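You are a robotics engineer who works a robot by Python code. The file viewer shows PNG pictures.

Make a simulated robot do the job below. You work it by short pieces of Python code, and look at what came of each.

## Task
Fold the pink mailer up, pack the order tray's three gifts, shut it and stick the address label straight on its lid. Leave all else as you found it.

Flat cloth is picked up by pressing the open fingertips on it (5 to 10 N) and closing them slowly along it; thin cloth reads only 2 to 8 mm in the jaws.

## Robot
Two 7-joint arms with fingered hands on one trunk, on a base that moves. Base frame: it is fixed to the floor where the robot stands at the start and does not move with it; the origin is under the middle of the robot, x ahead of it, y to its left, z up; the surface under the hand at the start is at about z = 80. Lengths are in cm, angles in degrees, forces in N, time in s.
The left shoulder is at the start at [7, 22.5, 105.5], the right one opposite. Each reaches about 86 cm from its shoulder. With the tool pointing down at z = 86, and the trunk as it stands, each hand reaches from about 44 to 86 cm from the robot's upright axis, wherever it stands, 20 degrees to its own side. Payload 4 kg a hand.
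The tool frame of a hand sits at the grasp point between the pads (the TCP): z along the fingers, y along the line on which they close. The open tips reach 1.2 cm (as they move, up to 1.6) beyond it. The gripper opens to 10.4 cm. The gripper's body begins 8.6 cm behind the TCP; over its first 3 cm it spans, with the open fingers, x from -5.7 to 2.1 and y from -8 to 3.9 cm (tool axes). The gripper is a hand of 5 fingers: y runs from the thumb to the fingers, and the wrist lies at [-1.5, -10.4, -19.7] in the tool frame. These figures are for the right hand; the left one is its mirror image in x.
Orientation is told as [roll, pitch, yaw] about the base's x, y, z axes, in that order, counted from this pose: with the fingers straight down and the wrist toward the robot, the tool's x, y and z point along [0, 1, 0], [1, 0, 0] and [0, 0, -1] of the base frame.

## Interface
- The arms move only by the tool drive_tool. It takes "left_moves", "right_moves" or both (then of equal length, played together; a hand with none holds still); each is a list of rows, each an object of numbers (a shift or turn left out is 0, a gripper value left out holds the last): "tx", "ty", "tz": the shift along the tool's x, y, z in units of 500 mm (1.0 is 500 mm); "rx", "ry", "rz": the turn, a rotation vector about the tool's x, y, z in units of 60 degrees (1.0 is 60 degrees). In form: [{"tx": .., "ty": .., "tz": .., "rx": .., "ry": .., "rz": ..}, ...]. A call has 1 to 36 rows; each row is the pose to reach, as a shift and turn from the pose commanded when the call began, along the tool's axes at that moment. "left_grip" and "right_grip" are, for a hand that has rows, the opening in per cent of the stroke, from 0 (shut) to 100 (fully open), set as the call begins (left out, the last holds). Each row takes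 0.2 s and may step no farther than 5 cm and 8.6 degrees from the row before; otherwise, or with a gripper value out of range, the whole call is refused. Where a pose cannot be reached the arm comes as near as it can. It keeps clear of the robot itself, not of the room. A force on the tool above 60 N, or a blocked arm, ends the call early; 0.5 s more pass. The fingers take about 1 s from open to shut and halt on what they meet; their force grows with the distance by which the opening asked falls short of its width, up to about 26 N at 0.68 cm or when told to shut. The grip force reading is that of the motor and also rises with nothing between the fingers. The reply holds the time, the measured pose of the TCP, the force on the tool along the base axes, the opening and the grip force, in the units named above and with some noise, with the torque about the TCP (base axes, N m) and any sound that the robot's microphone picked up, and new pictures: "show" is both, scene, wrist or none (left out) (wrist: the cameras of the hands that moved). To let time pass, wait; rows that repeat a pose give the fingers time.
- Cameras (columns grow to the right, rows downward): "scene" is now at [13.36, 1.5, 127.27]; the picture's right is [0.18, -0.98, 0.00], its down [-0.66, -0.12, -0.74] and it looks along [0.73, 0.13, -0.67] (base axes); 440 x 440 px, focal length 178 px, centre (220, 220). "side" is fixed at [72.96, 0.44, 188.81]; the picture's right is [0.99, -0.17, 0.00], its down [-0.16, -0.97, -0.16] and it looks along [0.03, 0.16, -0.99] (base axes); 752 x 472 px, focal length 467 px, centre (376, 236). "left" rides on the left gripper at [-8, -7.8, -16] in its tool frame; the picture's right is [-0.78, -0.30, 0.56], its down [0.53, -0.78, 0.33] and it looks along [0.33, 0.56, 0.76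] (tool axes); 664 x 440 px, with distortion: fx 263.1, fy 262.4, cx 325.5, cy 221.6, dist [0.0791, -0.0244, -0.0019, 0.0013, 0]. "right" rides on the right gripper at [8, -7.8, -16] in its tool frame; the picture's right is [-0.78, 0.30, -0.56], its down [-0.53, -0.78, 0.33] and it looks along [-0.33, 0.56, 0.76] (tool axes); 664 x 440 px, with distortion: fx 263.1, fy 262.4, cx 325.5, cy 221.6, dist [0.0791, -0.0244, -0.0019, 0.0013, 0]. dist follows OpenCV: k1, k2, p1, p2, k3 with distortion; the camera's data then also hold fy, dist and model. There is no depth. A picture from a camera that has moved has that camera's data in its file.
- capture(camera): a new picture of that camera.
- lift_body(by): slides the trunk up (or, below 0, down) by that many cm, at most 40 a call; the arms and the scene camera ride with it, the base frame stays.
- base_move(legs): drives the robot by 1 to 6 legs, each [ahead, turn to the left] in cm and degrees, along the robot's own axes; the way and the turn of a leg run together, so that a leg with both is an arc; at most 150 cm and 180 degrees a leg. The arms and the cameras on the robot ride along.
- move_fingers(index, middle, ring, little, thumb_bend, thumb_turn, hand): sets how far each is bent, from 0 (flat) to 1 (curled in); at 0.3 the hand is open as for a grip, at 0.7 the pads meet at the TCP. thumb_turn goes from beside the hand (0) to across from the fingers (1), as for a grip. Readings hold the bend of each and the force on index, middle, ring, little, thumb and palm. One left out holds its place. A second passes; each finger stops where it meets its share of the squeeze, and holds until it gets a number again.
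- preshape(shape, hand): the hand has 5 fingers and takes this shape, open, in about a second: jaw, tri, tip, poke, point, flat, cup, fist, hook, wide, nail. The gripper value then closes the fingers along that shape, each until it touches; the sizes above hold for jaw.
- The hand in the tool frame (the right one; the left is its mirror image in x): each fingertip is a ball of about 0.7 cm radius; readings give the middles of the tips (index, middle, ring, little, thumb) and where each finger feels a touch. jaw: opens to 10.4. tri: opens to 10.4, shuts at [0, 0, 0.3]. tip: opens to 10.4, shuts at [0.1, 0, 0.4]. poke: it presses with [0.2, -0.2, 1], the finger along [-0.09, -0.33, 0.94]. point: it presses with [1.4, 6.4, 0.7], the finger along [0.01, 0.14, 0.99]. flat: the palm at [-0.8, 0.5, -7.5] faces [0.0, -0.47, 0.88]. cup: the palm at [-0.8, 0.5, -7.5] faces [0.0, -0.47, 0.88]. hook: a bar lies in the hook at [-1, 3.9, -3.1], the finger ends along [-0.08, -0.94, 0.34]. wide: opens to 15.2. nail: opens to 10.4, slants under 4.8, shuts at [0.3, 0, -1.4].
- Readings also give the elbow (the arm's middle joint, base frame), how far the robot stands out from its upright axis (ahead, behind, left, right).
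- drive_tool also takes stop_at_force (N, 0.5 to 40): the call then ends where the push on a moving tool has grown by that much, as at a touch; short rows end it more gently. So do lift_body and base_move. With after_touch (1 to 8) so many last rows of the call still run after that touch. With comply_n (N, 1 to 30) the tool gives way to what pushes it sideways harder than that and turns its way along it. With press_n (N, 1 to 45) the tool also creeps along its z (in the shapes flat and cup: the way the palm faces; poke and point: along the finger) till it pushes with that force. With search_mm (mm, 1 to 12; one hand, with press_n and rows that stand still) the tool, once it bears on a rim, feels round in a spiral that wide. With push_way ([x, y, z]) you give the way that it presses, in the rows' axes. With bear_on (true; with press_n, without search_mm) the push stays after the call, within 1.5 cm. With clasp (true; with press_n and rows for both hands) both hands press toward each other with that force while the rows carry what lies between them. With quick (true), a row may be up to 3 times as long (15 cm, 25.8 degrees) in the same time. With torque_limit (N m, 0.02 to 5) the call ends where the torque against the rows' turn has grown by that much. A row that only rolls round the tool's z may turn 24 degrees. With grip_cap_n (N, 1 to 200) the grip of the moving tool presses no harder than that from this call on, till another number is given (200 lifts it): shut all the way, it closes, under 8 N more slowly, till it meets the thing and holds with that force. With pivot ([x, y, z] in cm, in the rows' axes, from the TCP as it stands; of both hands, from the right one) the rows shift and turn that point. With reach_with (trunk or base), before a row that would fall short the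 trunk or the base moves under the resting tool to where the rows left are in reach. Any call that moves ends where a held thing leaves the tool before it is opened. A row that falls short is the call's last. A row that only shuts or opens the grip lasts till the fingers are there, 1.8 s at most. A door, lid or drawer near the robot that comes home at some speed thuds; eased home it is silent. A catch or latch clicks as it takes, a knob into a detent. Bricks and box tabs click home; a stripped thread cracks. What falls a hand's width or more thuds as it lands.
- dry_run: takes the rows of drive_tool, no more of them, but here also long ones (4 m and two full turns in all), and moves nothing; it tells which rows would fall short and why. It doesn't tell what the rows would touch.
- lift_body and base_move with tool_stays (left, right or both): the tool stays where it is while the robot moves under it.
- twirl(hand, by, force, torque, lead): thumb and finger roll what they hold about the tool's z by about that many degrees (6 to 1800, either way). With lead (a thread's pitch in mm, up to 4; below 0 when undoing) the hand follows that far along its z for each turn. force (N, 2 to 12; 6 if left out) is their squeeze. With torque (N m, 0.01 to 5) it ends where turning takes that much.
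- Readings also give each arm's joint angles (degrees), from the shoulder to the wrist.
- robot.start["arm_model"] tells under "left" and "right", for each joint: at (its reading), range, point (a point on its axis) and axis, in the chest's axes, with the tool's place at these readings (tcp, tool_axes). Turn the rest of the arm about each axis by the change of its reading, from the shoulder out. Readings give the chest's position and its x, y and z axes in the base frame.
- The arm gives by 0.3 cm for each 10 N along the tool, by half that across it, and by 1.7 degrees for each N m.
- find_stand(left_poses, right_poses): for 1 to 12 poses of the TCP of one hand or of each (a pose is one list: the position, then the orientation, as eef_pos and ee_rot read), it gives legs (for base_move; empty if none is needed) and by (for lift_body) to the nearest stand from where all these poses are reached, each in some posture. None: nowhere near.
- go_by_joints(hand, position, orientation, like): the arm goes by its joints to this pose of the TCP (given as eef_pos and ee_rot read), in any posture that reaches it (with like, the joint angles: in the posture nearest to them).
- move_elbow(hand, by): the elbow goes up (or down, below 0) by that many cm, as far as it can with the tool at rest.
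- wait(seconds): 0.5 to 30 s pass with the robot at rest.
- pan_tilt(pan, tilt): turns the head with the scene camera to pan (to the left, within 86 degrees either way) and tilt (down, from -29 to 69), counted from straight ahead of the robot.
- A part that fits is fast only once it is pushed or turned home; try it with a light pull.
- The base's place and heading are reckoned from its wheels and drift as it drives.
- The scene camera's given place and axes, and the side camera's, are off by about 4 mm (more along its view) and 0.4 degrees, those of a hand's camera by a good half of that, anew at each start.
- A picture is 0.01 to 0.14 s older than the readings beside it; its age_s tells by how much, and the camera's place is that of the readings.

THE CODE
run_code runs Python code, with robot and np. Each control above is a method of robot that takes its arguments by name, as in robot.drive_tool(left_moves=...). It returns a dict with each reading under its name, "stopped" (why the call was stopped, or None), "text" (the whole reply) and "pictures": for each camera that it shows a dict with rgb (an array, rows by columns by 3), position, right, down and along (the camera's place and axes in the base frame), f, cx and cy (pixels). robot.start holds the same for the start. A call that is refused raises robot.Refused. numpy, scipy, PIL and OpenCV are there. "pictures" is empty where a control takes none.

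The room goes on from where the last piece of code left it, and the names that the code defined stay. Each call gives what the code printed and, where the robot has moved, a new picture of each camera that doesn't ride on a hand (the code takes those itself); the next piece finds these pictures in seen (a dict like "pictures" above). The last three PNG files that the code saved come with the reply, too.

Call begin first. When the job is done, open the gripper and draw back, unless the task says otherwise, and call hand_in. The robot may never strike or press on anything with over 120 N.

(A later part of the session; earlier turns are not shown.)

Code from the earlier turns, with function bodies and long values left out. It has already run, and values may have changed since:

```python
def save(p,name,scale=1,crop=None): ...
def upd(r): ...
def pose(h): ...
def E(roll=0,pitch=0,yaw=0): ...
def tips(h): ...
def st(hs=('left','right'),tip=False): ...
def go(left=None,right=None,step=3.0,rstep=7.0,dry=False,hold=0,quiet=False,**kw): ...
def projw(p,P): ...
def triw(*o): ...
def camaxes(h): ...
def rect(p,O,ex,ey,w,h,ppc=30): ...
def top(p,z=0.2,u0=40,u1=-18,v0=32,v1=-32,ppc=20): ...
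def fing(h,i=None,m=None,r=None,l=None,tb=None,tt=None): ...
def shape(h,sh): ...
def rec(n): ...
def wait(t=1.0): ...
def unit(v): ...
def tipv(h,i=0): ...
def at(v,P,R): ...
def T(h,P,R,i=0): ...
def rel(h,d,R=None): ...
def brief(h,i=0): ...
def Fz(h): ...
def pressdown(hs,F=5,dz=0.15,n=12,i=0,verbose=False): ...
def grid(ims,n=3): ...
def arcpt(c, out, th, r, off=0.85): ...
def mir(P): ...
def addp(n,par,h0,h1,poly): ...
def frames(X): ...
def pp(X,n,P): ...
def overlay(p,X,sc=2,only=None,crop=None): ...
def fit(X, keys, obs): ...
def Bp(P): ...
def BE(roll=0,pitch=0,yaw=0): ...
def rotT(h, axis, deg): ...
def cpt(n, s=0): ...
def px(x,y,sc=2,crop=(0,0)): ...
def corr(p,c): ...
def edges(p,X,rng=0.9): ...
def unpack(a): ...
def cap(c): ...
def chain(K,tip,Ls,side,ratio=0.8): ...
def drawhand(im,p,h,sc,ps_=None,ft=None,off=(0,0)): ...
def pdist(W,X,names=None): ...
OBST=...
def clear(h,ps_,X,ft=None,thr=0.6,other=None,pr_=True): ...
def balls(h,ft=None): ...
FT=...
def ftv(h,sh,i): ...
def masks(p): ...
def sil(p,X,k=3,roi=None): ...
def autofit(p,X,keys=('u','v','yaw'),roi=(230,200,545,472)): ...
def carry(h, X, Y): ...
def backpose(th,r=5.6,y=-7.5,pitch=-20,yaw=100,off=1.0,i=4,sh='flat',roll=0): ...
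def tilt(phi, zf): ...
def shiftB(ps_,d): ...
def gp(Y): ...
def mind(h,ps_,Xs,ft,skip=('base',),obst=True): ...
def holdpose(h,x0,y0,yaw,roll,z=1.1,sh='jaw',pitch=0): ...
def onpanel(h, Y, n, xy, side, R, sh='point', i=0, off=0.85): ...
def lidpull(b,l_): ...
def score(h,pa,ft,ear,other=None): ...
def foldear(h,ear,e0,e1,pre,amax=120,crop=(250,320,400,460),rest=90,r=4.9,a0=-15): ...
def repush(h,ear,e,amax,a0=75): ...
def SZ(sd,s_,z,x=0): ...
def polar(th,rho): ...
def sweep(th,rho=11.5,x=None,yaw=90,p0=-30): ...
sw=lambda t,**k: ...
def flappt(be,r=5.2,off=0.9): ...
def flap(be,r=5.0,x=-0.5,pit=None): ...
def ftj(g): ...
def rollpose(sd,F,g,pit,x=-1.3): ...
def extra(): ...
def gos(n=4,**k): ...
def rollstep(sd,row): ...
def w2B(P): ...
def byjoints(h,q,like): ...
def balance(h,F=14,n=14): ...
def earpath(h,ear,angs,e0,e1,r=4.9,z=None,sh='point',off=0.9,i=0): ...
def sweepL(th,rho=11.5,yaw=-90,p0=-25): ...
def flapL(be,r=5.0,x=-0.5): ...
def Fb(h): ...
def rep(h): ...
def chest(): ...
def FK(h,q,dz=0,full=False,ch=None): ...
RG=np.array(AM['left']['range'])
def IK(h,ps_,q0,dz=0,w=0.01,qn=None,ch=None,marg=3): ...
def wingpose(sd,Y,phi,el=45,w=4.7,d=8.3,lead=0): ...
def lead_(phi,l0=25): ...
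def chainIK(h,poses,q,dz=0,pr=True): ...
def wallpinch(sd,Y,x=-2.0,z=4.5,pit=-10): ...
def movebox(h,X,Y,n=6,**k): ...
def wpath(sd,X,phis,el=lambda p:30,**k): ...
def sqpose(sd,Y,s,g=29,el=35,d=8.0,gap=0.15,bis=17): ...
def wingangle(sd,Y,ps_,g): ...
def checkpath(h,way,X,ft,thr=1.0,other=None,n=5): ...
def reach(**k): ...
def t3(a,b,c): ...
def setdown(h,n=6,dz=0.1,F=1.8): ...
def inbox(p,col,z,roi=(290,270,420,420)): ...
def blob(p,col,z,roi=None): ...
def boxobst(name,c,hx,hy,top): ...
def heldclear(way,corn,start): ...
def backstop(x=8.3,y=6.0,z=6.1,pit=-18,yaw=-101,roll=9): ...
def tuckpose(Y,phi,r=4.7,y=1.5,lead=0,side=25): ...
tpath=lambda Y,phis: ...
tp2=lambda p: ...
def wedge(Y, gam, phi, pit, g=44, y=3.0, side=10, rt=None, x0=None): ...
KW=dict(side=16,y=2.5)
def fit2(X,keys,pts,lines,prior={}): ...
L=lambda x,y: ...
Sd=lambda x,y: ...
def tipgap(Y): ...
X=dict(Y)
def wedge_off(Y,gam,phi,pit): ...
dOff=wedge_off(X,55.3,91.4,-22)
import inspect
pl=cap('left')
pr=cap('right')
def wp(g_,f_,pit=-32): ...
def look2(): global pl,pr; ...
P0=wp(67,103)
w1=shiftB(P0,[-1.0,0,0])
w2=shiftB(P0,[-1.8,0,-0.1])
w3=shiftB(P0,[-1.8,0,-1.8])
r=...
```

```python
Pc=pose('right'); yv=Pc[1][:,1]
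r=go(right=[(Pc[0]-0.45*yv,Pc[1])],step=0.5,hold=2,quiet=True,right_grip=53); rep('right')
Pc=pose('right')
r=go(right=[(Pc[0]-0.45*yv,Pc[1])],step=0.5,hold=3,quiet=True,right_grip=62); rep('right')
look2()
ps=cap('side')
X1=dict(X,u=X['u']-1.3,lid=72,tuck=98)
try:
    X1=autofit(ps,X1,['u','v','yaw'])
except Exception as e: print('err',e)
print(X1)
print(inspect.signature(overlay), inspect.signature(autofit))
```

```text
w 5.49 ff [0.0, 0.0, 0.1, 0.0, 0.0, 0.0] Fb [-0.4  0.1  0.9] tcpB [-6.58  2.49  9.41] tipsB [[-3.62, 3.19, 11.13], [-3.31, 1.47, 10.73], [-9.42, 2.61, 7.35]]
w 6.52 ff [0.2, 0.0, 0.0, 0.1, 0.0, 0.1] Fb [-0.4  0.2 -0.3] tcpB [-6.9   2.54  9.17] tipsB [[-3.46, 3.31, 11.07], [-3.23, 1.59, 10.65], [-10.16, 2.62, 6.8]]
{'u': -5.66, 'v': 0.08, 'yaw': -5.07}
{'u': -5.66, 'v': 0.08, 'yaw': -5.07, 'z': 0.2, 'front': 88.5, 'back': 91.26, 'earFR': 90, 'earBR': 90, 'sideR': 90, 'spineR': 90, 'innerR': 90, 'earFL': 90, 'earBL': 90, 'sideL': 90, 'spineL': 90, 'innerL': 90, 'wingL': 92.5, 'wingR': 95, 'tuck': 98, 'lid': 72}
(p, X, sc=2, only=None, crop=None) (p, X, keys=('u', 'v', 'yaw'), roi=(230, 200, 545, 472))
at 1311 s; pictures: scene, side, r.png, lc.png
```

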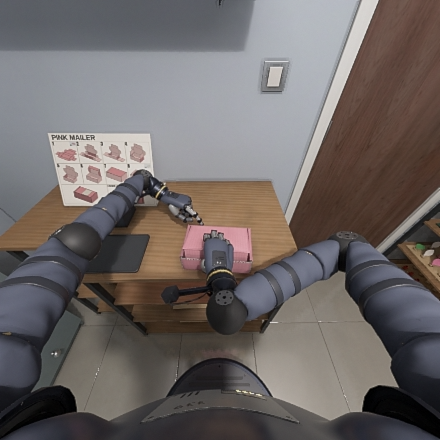

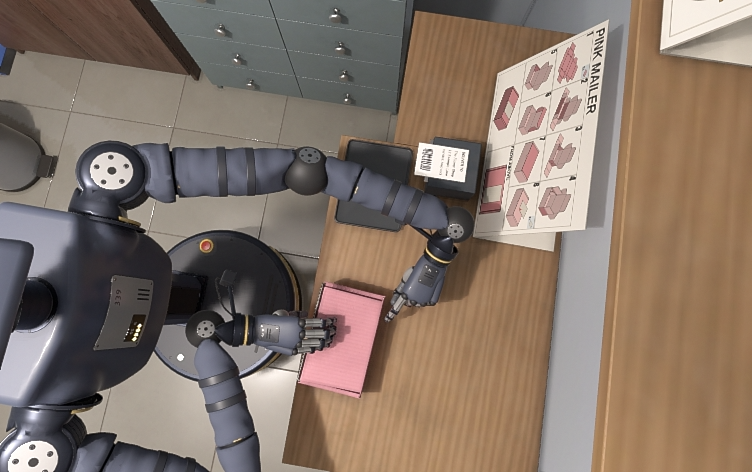

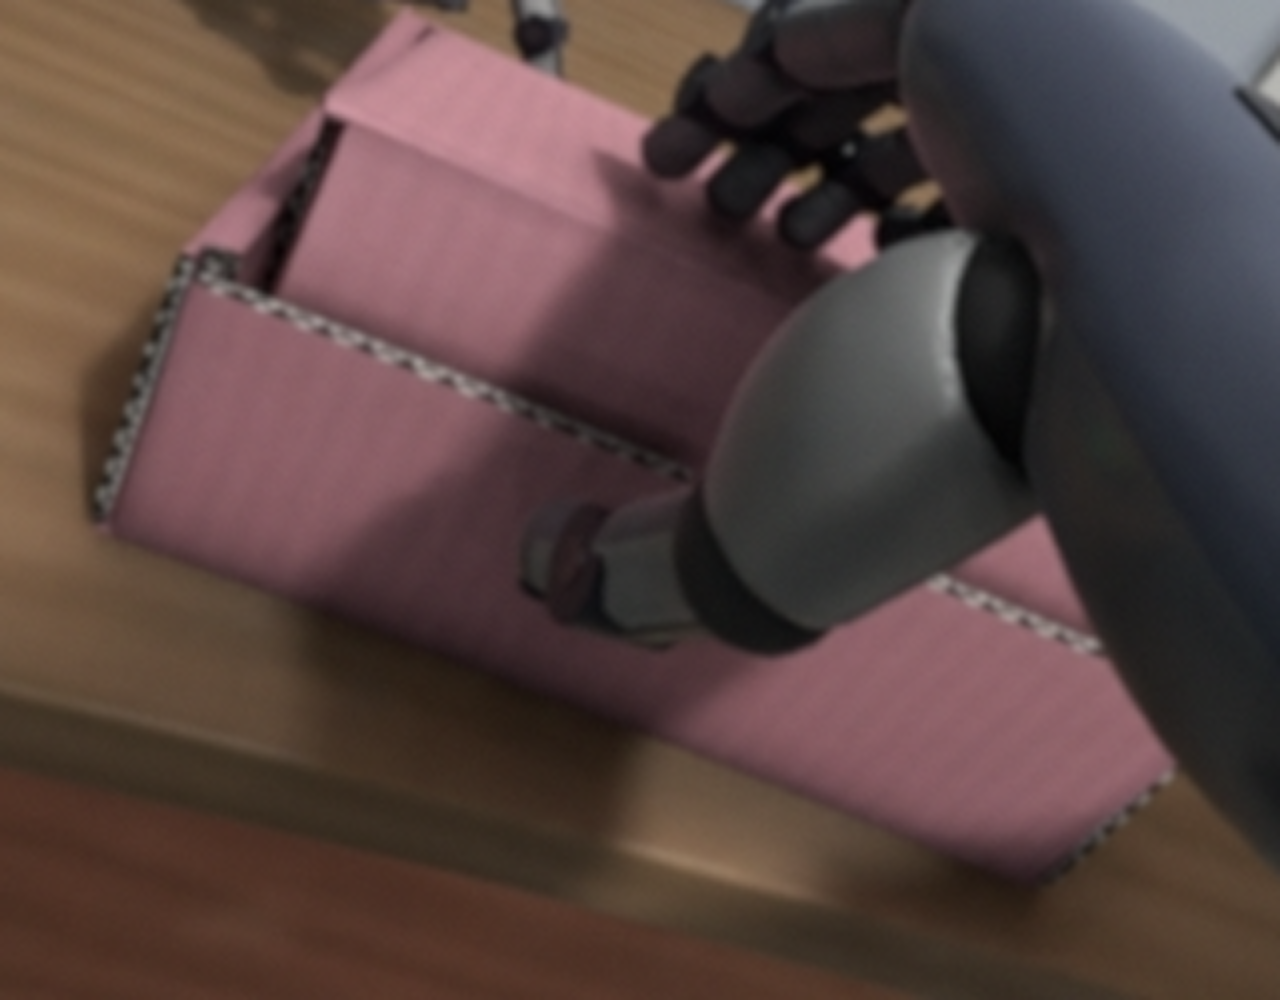

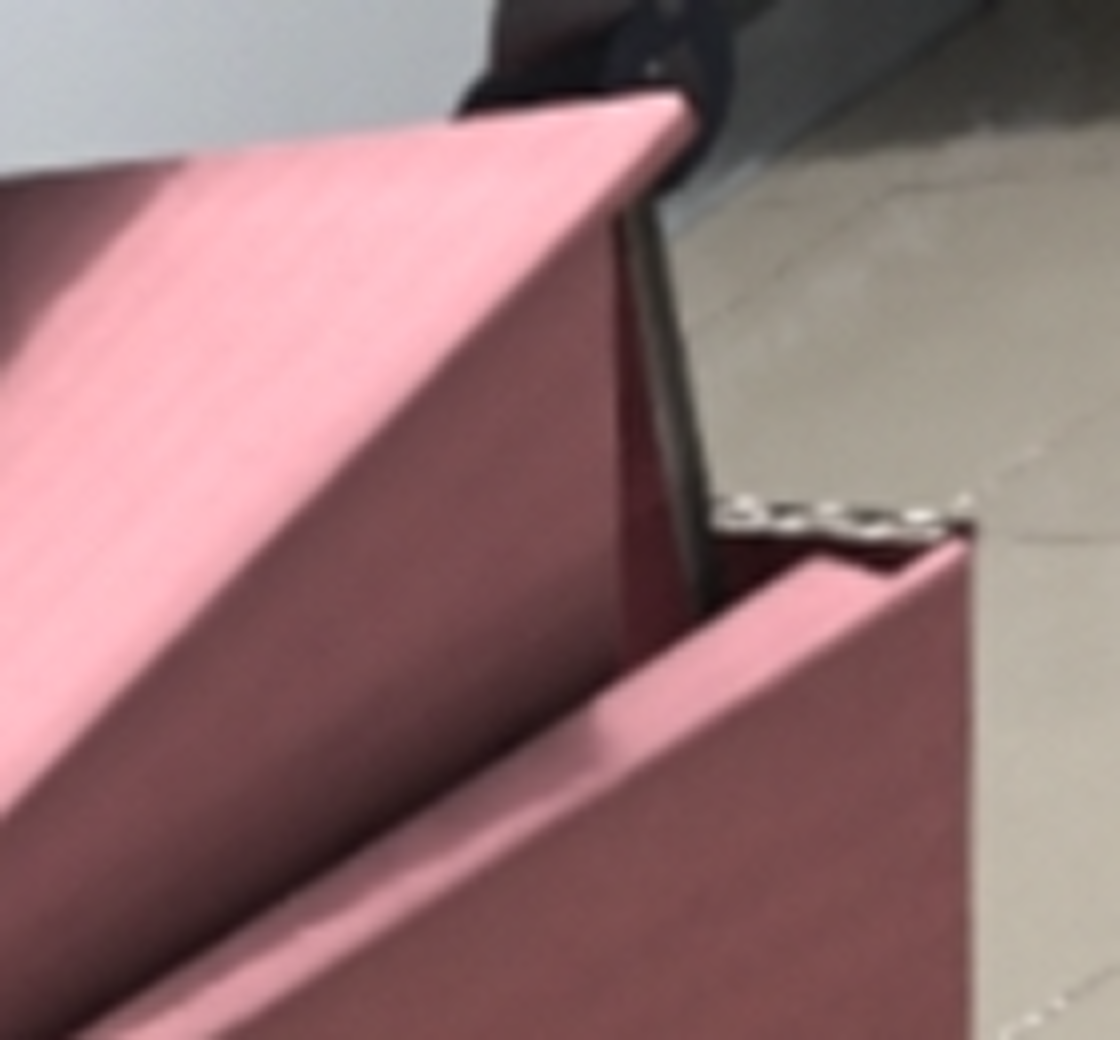

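```python
X=X1
rep('right')
Pc=pose('right'); R=Pc[1]; ft=ftj(62); mid=R.T@(tips('right')[1]-Pc[0])
def lidpress(gam,rl=2.2,y=1.0,off=0.83):
    Z=dict(X,lid=gam+90-X['back'])
    return at(mid,pp(Z,'lid',[26.76-rl,y,-off]),R)
for g_ in (72,76,80,85,90,92): 
    P=lidpress(g_); print(g_,w2B(P[0]).round(2),w2B(P[0]+R@mid).round(2),w2B(P[0]+R@ft[4]).round(2))
way=[shiftB(Pc,[0,0,0.7]),lidpress(72,off=1.4),lidpress(76),lidpress(80),lidpress(85),lidpress(88)]
print(reach(right=way+[lidpress(92)]))
r=go(right=way[:2],step=0.5,quiet=True)
r=go(right=way[2:],step=0.3,hold=3,quiet=True,stop_at_force=8); print(r['stopped']); rep('right')
look2()
```

```text
w 6.52 ff [0.2, 0.0, 0.0, 0.1, 0.0, 0.1] Fb [-0.4  0.2 -0.3] tcpB [-5.9   2.85  9.17] tipsB [[-2.45, 3.56, 11.07], [-2.24, 1.84, 10.65], [-9.16, 2.98, 6.8]]
72 [-7.1   2.02  9.87] [-3.44  1.   11.35] [-10.29   2.14   7.5 ]
76 [-7.36  2.02  9.17] [-3.7   1.   10.64] [-10.55   2.14   6.79]
80 [-7.58  2.02  8.44] [-3.91  1.    9.92] [-10.77   2.14   6.06]
85 [-7.77  2.02  7.52] [-4.11  1.    8.99] [-10.96   2.14   5.14]
90 [-7.88  2.02  6.58] [-4.22  1.    8.05] [-11.08   2.14   4.2 ]
92 [-7.91  2.02  6.2 ] [-4.24  1.    7.68] [-11.1    2.14   3.82]
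every row is in reach
right fingertips at the last pose, as now bent (base frame): [[61.2, -0.3, 88.1], [60.7, -1.9, 87.7], [60.2, -3.4, 87.7], [59.2, -5.0, 88.4], [54.9, 2.0, 83.9]]
True
None
w 6.48 ff [0.0, 1.4, 0.1, 0.0, 0.1, 0.0] Fb [-0.4  0.1  1.3] tcpB [-7.79  1.95  6.77] tipsB [[-4.33, 2.66, 8.67], [-4.25, 0.92, 8.22], [-11.11, 2.12, 4.37]]
at 1316 s; pictures: scene, side, r.png, lc.png
```

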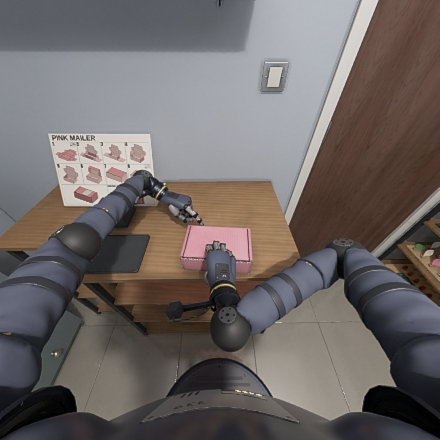

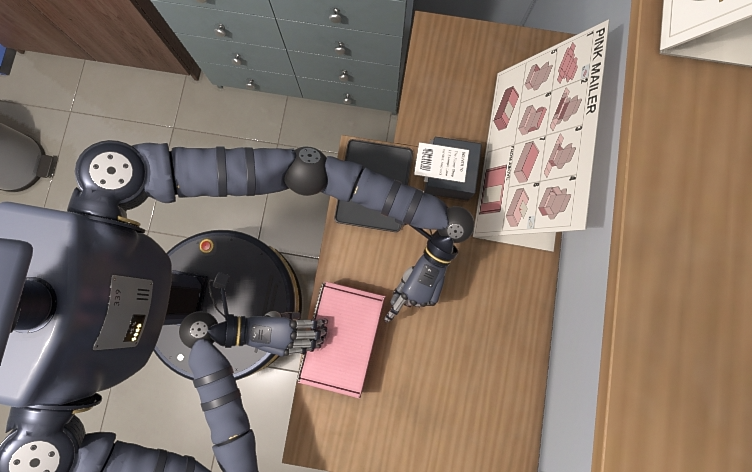

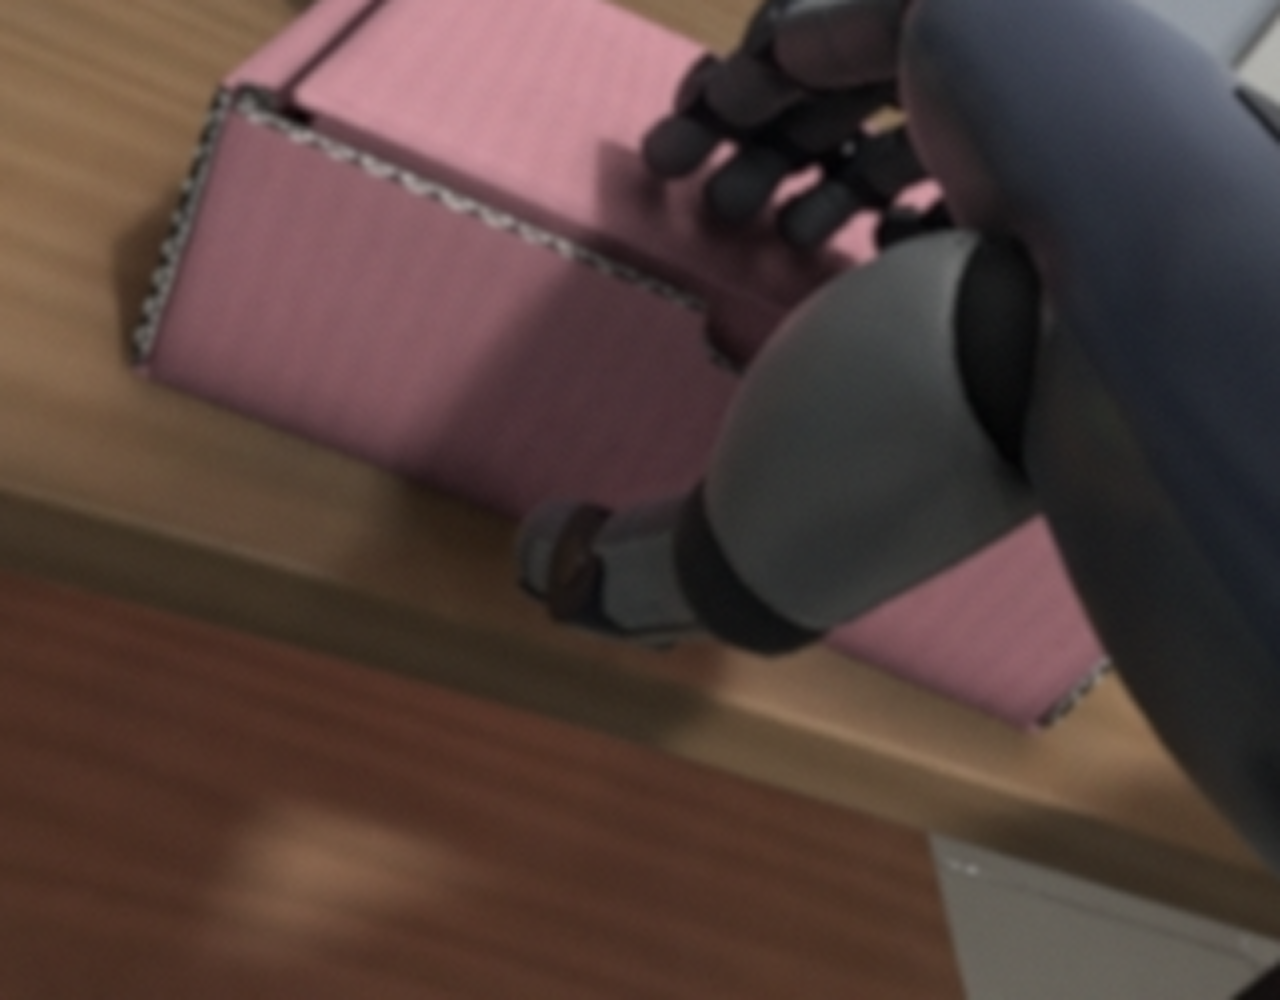

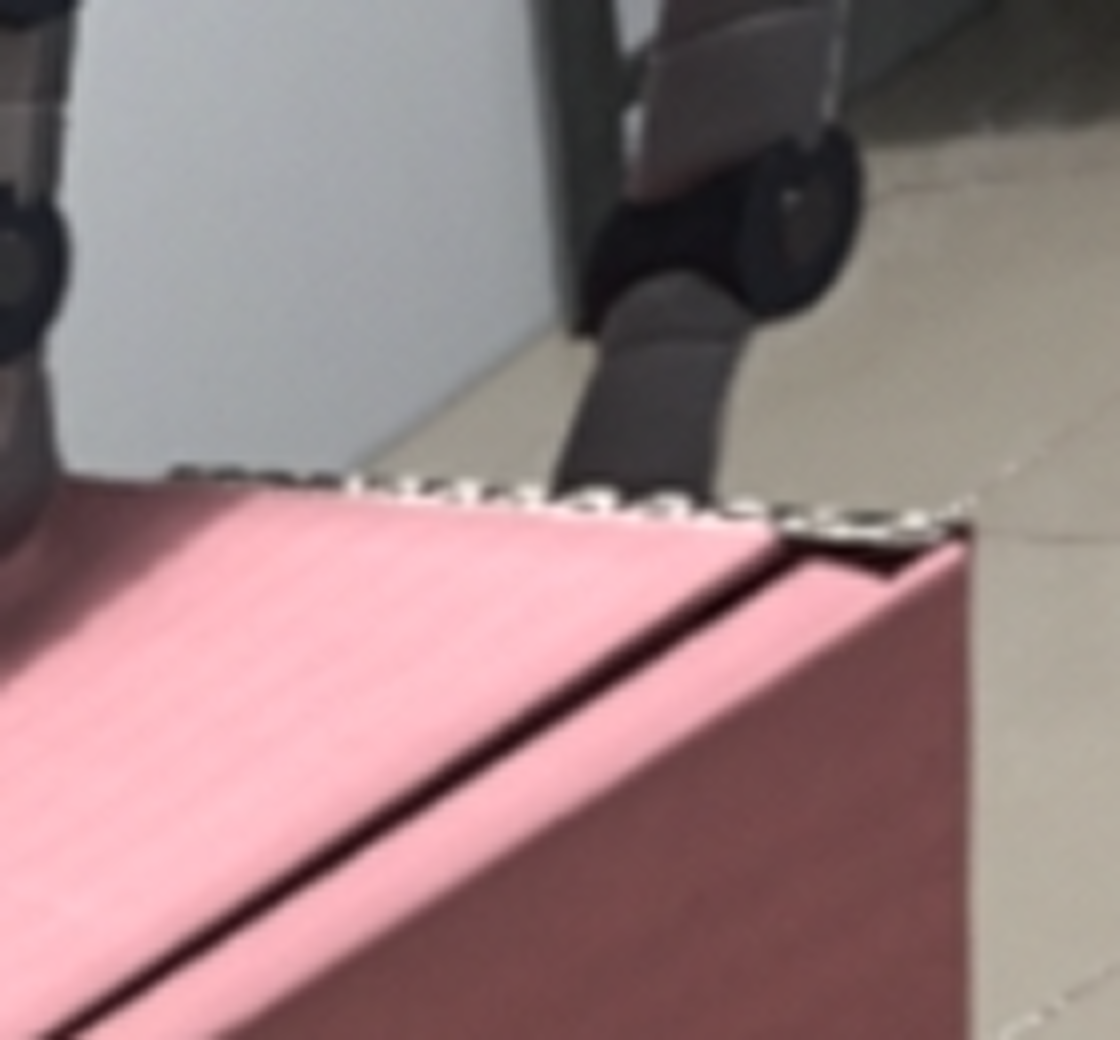

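```python
r=go(right=[lidpress(94)],step=0.15,hold=3,quiet=True,stop_at_force=6); print(r['stopped']); rep('right')
wait(1.0); rep('right')
pl0=cap('left'); save(pl0['rgb'],'lc0',8,(430,0,570,130))
r=go(right=[shiftB(pose('right'),[0,0,3])],step=0.4,hold=3,quiet=True); rep('right')
wait(2)
look2()
```

```text
None
w 6.64 ff [0.0, 4.7, 0.2, 0.0, 0.0, 0.1] Fb [ 0.3 -0.6  4.7] tcpB [-8.04  1.89  6.14] tipsB [[-4.6, 2.6, 8.08], [-4.22, 0.88, 7.8], [-11.34, 2.07, 3.71]]
w 6.59 ff [0.0, 5.0, 0.5, 0.0, 0.1, 0.1] Fb [ 0.9 -0.7  5.6] tcpB [-8.02  1.98  6.1 ] tipsB [[-4.58, 2.69, 8.04], [-4.34, 0.95, 7.77], [-11.32, 2.16, 3.67]]
w 6.56 ff [0.1, 0.0, 0.1, 0.1, 0.0, 0.1] Fb [-0.   0.5  0. ] tcpB [-7.98  2.07  8.97] tipsB [[-4.51, 2.78, 10.86], [-4.36, 1.04, 10.48], [-11.3, 2.25, 6.58]]
at 1324 s; pictures: scene, side, lc0.png, r.png, lc.png
```

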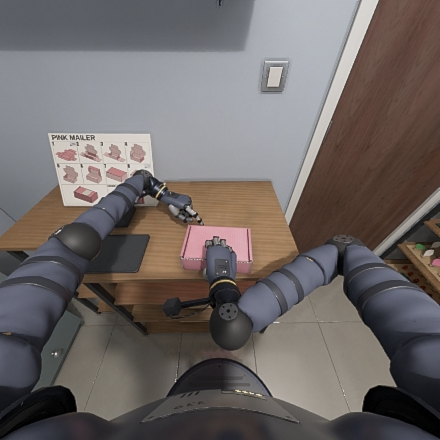

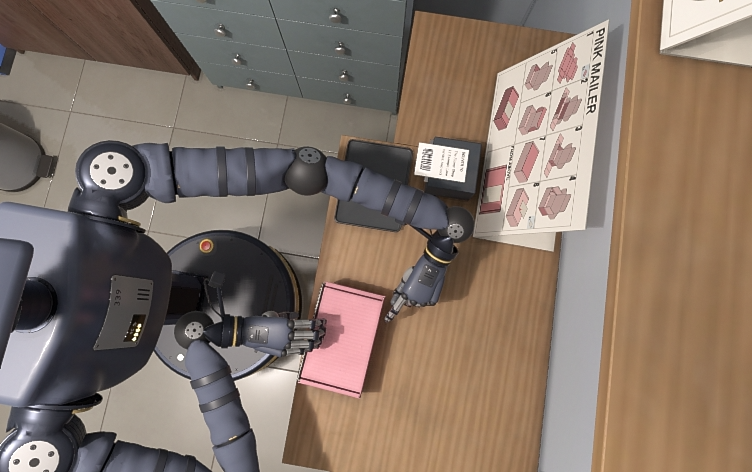

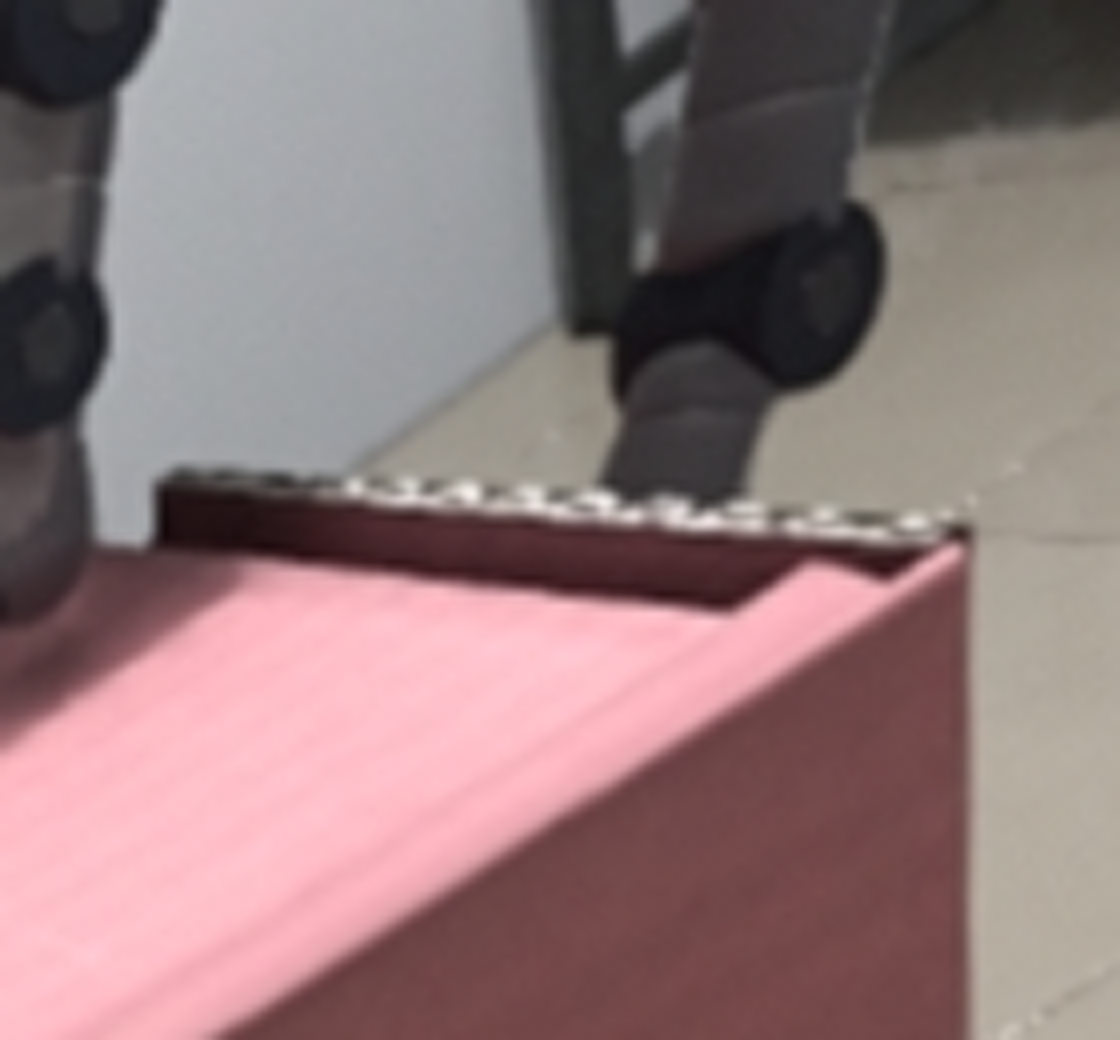

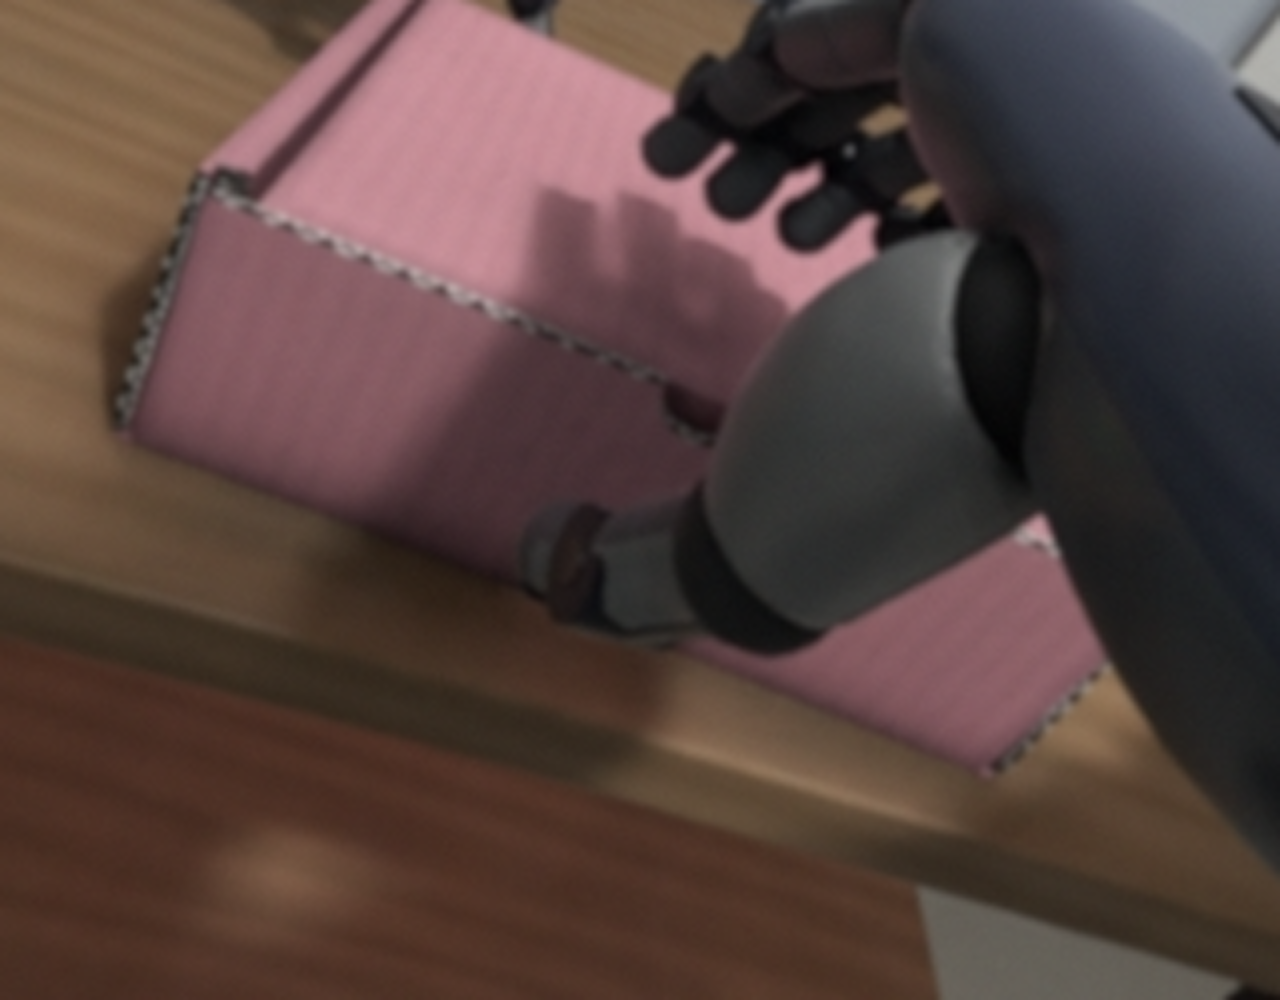

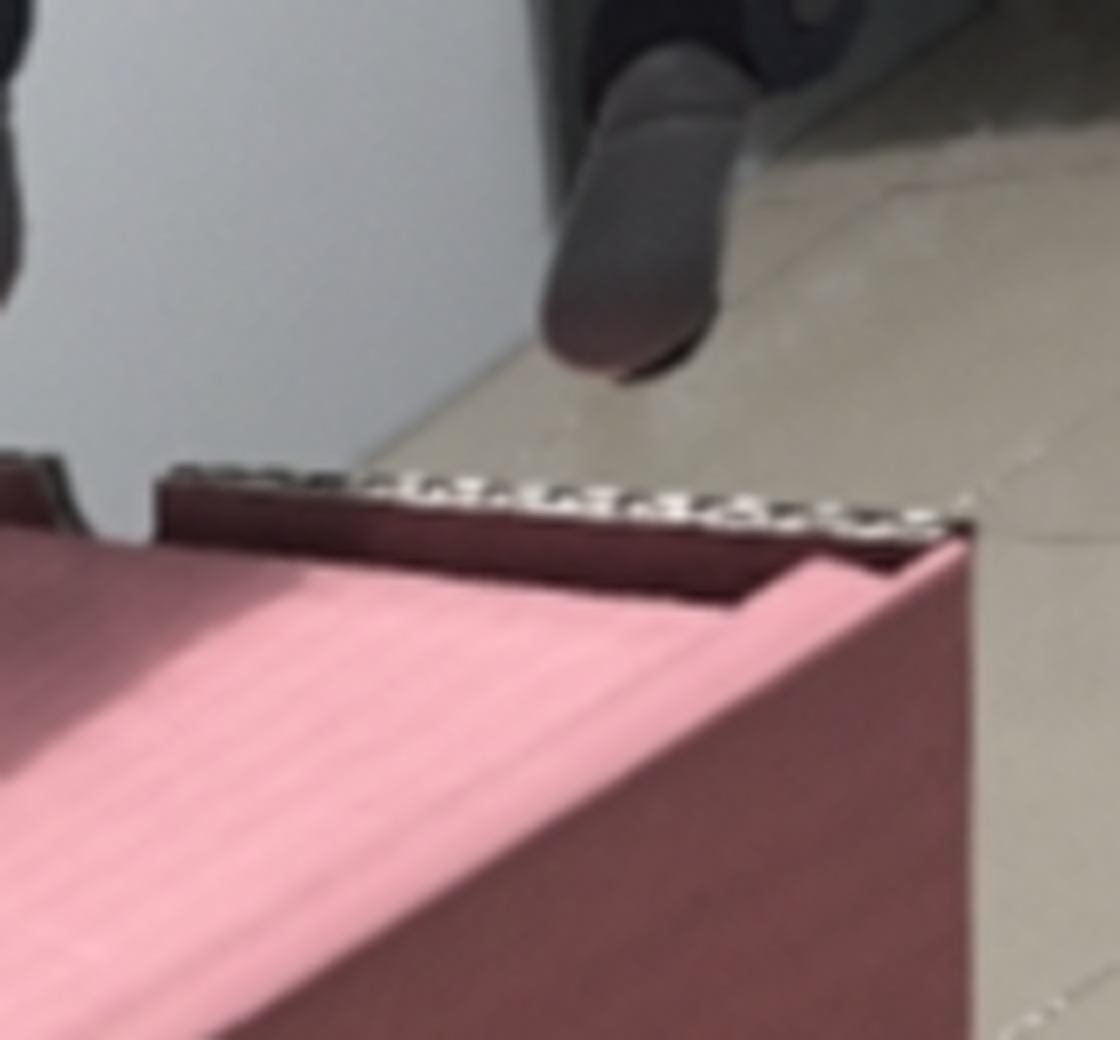

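```python
X=dict(X,lid=90.2,tuck=89)
print(OBST)
PL=pose('left'); PR=pose('right')
wl=[shiftB(PL,[1.5,0.5,1]),shiftB(PL,[1.5,1,10])]
parkR=(np.array([-5,-22,20.]),E(0,-10,30))
wr=[shiftB(PR,[1,-2,7]),parkR]
print(reach(left=wl,right=wr))
st()
```

```text
{'table': ([-14.5, -28.7, -4], [41, 48, 0]), 'tray': ([-12.6, 26.3, 0], [2.5, 46.7, 0.5]), 'disp': ([6.3, 35.5, 0], [19, 49, 7.2]), 'card': ([20.5, 27.3, 0], [41, 70, 27]), 'wall': ([41, -100, -80], [60, 100, 200]), 'rimL': ([-12.6, 46.1, 0], [2.5, 46.7, 0.85]), 'rimB': ([1.9, 26.3, 0], [2.5, 46.7, 0.85]), 'rimF': ([-12.6, 26.3, 0], [-12.0, 46.7, 0.85]), 'rimR': ([-12.6, 26.3, 0], [2.5, 26.9, 0.85]), 'label': ([4.1, 38.5, 7.1], [15.7, 46.3, 7.5])}
right hand would fall short: row 4, 5, 6, 7, 8, 9, 10, 11, 12 (row 4: joint 4 at its end (1 is at the shoulder); short by 0.5 cm and 1.0 degrees; another posture of the arm reaches the last pose; with reach_with the robot looks for a place from which the rows are in reach)
left fingertips at the last pose, as now bent (base frame): [[76.5, -1.7, 96.0], [83.4, 3.9, 98.8], [84.9, 3.5, 99.0], [86.1, 2.9, 99.1], [78.5, 1.6, 97.6]]
right fingertips at the last pose, as now bent (base frame): [[61.6, -24.2, 100.3], [62.0, -25.9, 100.3], [62.2, -27.5, 100.7], [62.5, -29.0, 101.9], [54.0, -26.4, 99.0]]
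False
left p [ 5.77 11.11  3.75] e [  -9.5  -19.1 -100.7] F [-0.4  0.5  0.4] w 9.63 gf 0.0 ff [0.0, 0.0, 0.1, 0.0, 0.1, 0.0] q [69, 20, -60, 37, 116, -94, -86] elb [-17.  31.  21.]
right p [-13.42   2.85   8.95] e [ 16.2 -32.   -6.2] F [-0.3 -0.3 -0.3] w 6.56 gf 0.2 ff [0.0, 0.0, 0.1, 0.0, 0.0, 0.1] q [65, 15, -103, 135, -11, -113, 108] elb [-18. -30.  18.]
at 1324 s; pictures: scene, side
```

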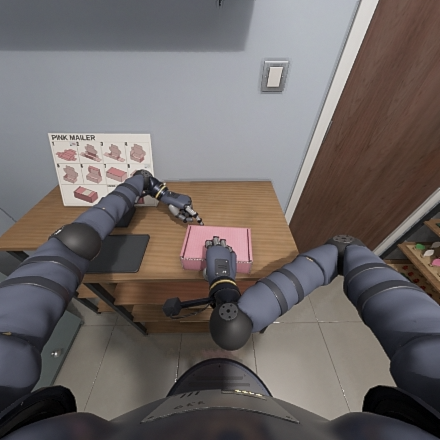

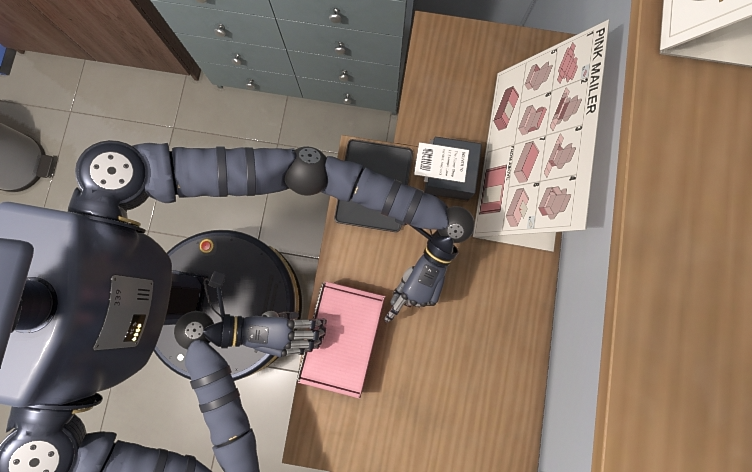

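```python
parkR=(np.array([2,-20,18.]),E(0,-15,25))
wr=[shiftB(PR,[2,-1,4]),(np.array([-4,-6,17.]),E(8,-25,5)),parkR]
wl=[shiftB(PL,[1.5,0.5,1]),shiftB(PL,[0.5,1,9]),shiftB(PL,[-1,3,13])]
checkpath('left',wl,X,FT['point']); checkpath('right',wr,X,ftj(62))
if reach(left=wl,right=wr):
    r=go(left=wl,right=wr,step=2,rstep=5,hold=2)
    pl=cap('left'); pr=cap('right'); save(pl['rgb'],'l',2); save(pr['rgb'],'r',2)
```

```text
path left clear
path right clear
every row is in reach
left fingertips at the last pose, as now bent (base frame): [[75.0, 1.1, 99.0], [81.9, 6.7, 101.8], [83.5, 6.3, 102.0], [84.7, 5.7, 102.1], [77.0, 4.4, 100.6]]
right fingertips at the last pose, as now bent (base frame): [[69.0, -24.9, 98.6], [69.2, -26.5, 98.6], [69.2, -28.3, 99.0], [69.3, -29.8, 100.2], [61.3, -26.3, 96.6]]
  > left joints allow a turn about the tool's z of: [20.0, -220.0]
  > right joints allow a turn about the tool's z of: [140.0, -190.0]
left p [ 5.01 14.22 16.63] e [  -9.5  -19.1 -100.7] F [0.4 0.7 0. ] w 9.63 gf 0.0 ff [0.0, 0.1, 0.0, 0.0, 0.0, 0.1] q [77, 27, -56, 48, 120, -100, -72] elb [-17.  35.  26.]
right p [  2.06 -19.92  17.98] e [ -0.1 -15.2  25.2] F [ 0.2  0.5 -0.5] w 6.56 gf 0.0 ff [0.0, 0.1, 0.1, 0.0, 0.0, 0.0] q [89, 63, -84, 117, 62, -50, 38] elb [-31. -51.  32.]
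at 1328 s; pictures: scene, side, l.png, r.png
```

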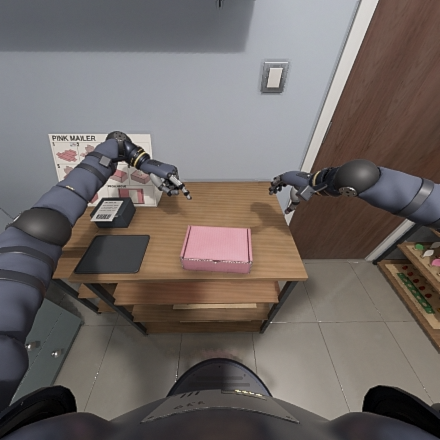

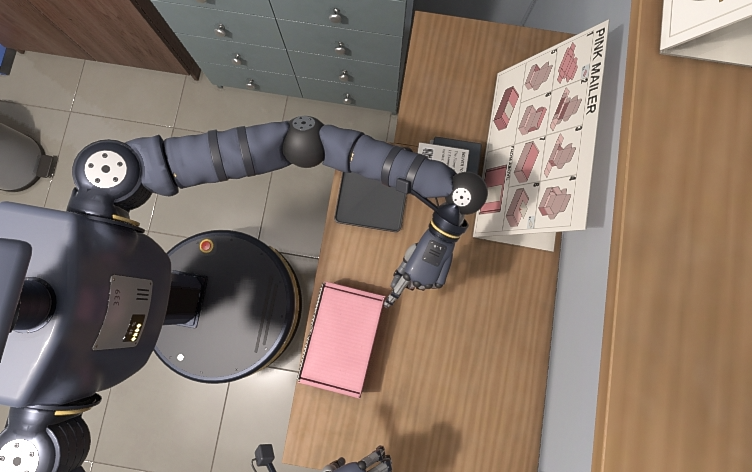

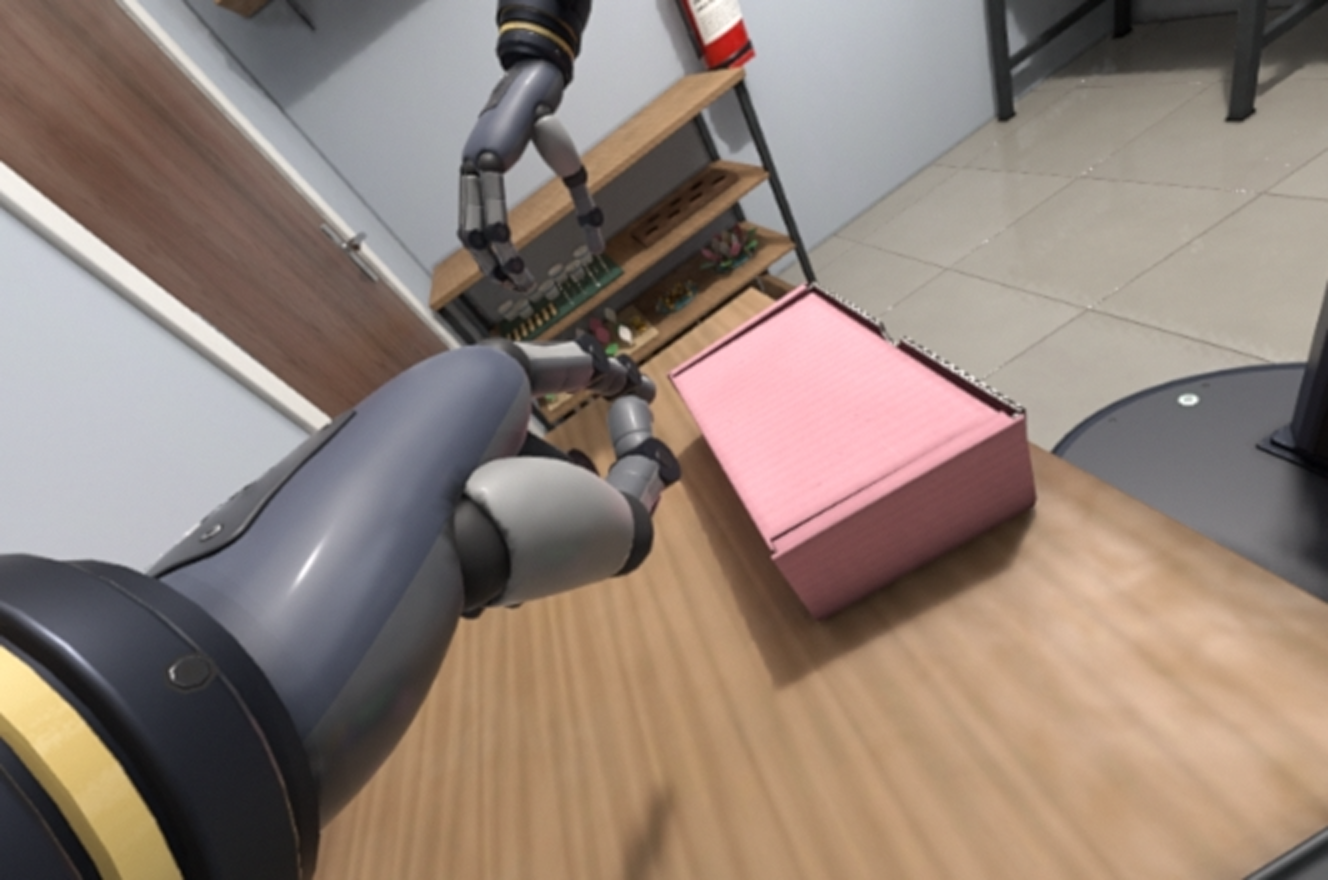

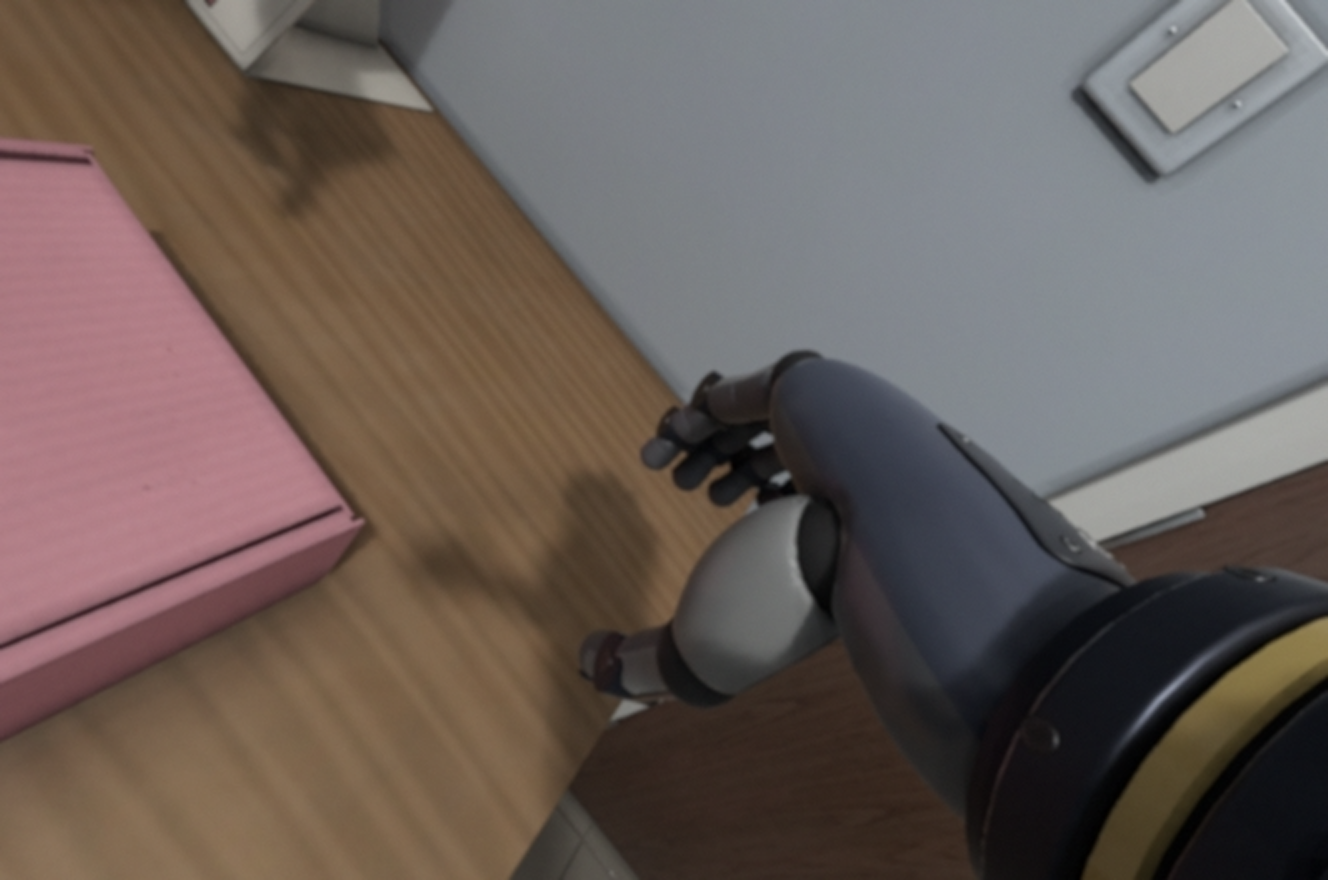

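```python
wl=[(np.array([-2,20,20.]),E(-5,-22,-65)),(np.array([-3,32,20.]),E(0,-30,-25)),(np.array([0,42,17.]),E(0,-35,0))]
checkpath('left',wl,X,FT['point'])
if reach(left=wl):
    r=go(left=wl,step=2.5,rstep=6,hold=2)
    shape('left','jaw'); wait(1)
    pl=cap('left'); save(pl['rgb'],'l',2)
print(RG)
```

```text
path left clear
every row is in reach
left fingertips at the last pose, as now bent (base frame): [[87.7, 30.4, 100.8], [79.8, 35.5, 101.5], [79.8, 37.1, 101.7], [80.0, 38.4, 102.1], [83.6, 31.4, 101.1]]
  > left joints allow a turn about the tool's z of: [10.0, -130.0]
left p [ 0.05 42.02 17.37] e [  0.2 -35.2   0. ] F [-0.2  0.3  0.1] w 9.63 gf 0.0 ff [0.0, 0.1, 0.0, 0.0, 0.0, 0.1] q [57, 97, -68, 122, 16, -27, 79] elb [-48.  55.  34.]
[[ -66.  170.]
 [ -23.  147.]
 [-147.  147.]
 [   2.  144.]
 [-164.  164.]
 [-115.  115.]
 [-172.  172.]]
at 1335 s; pictures: scene, side, l.png
```

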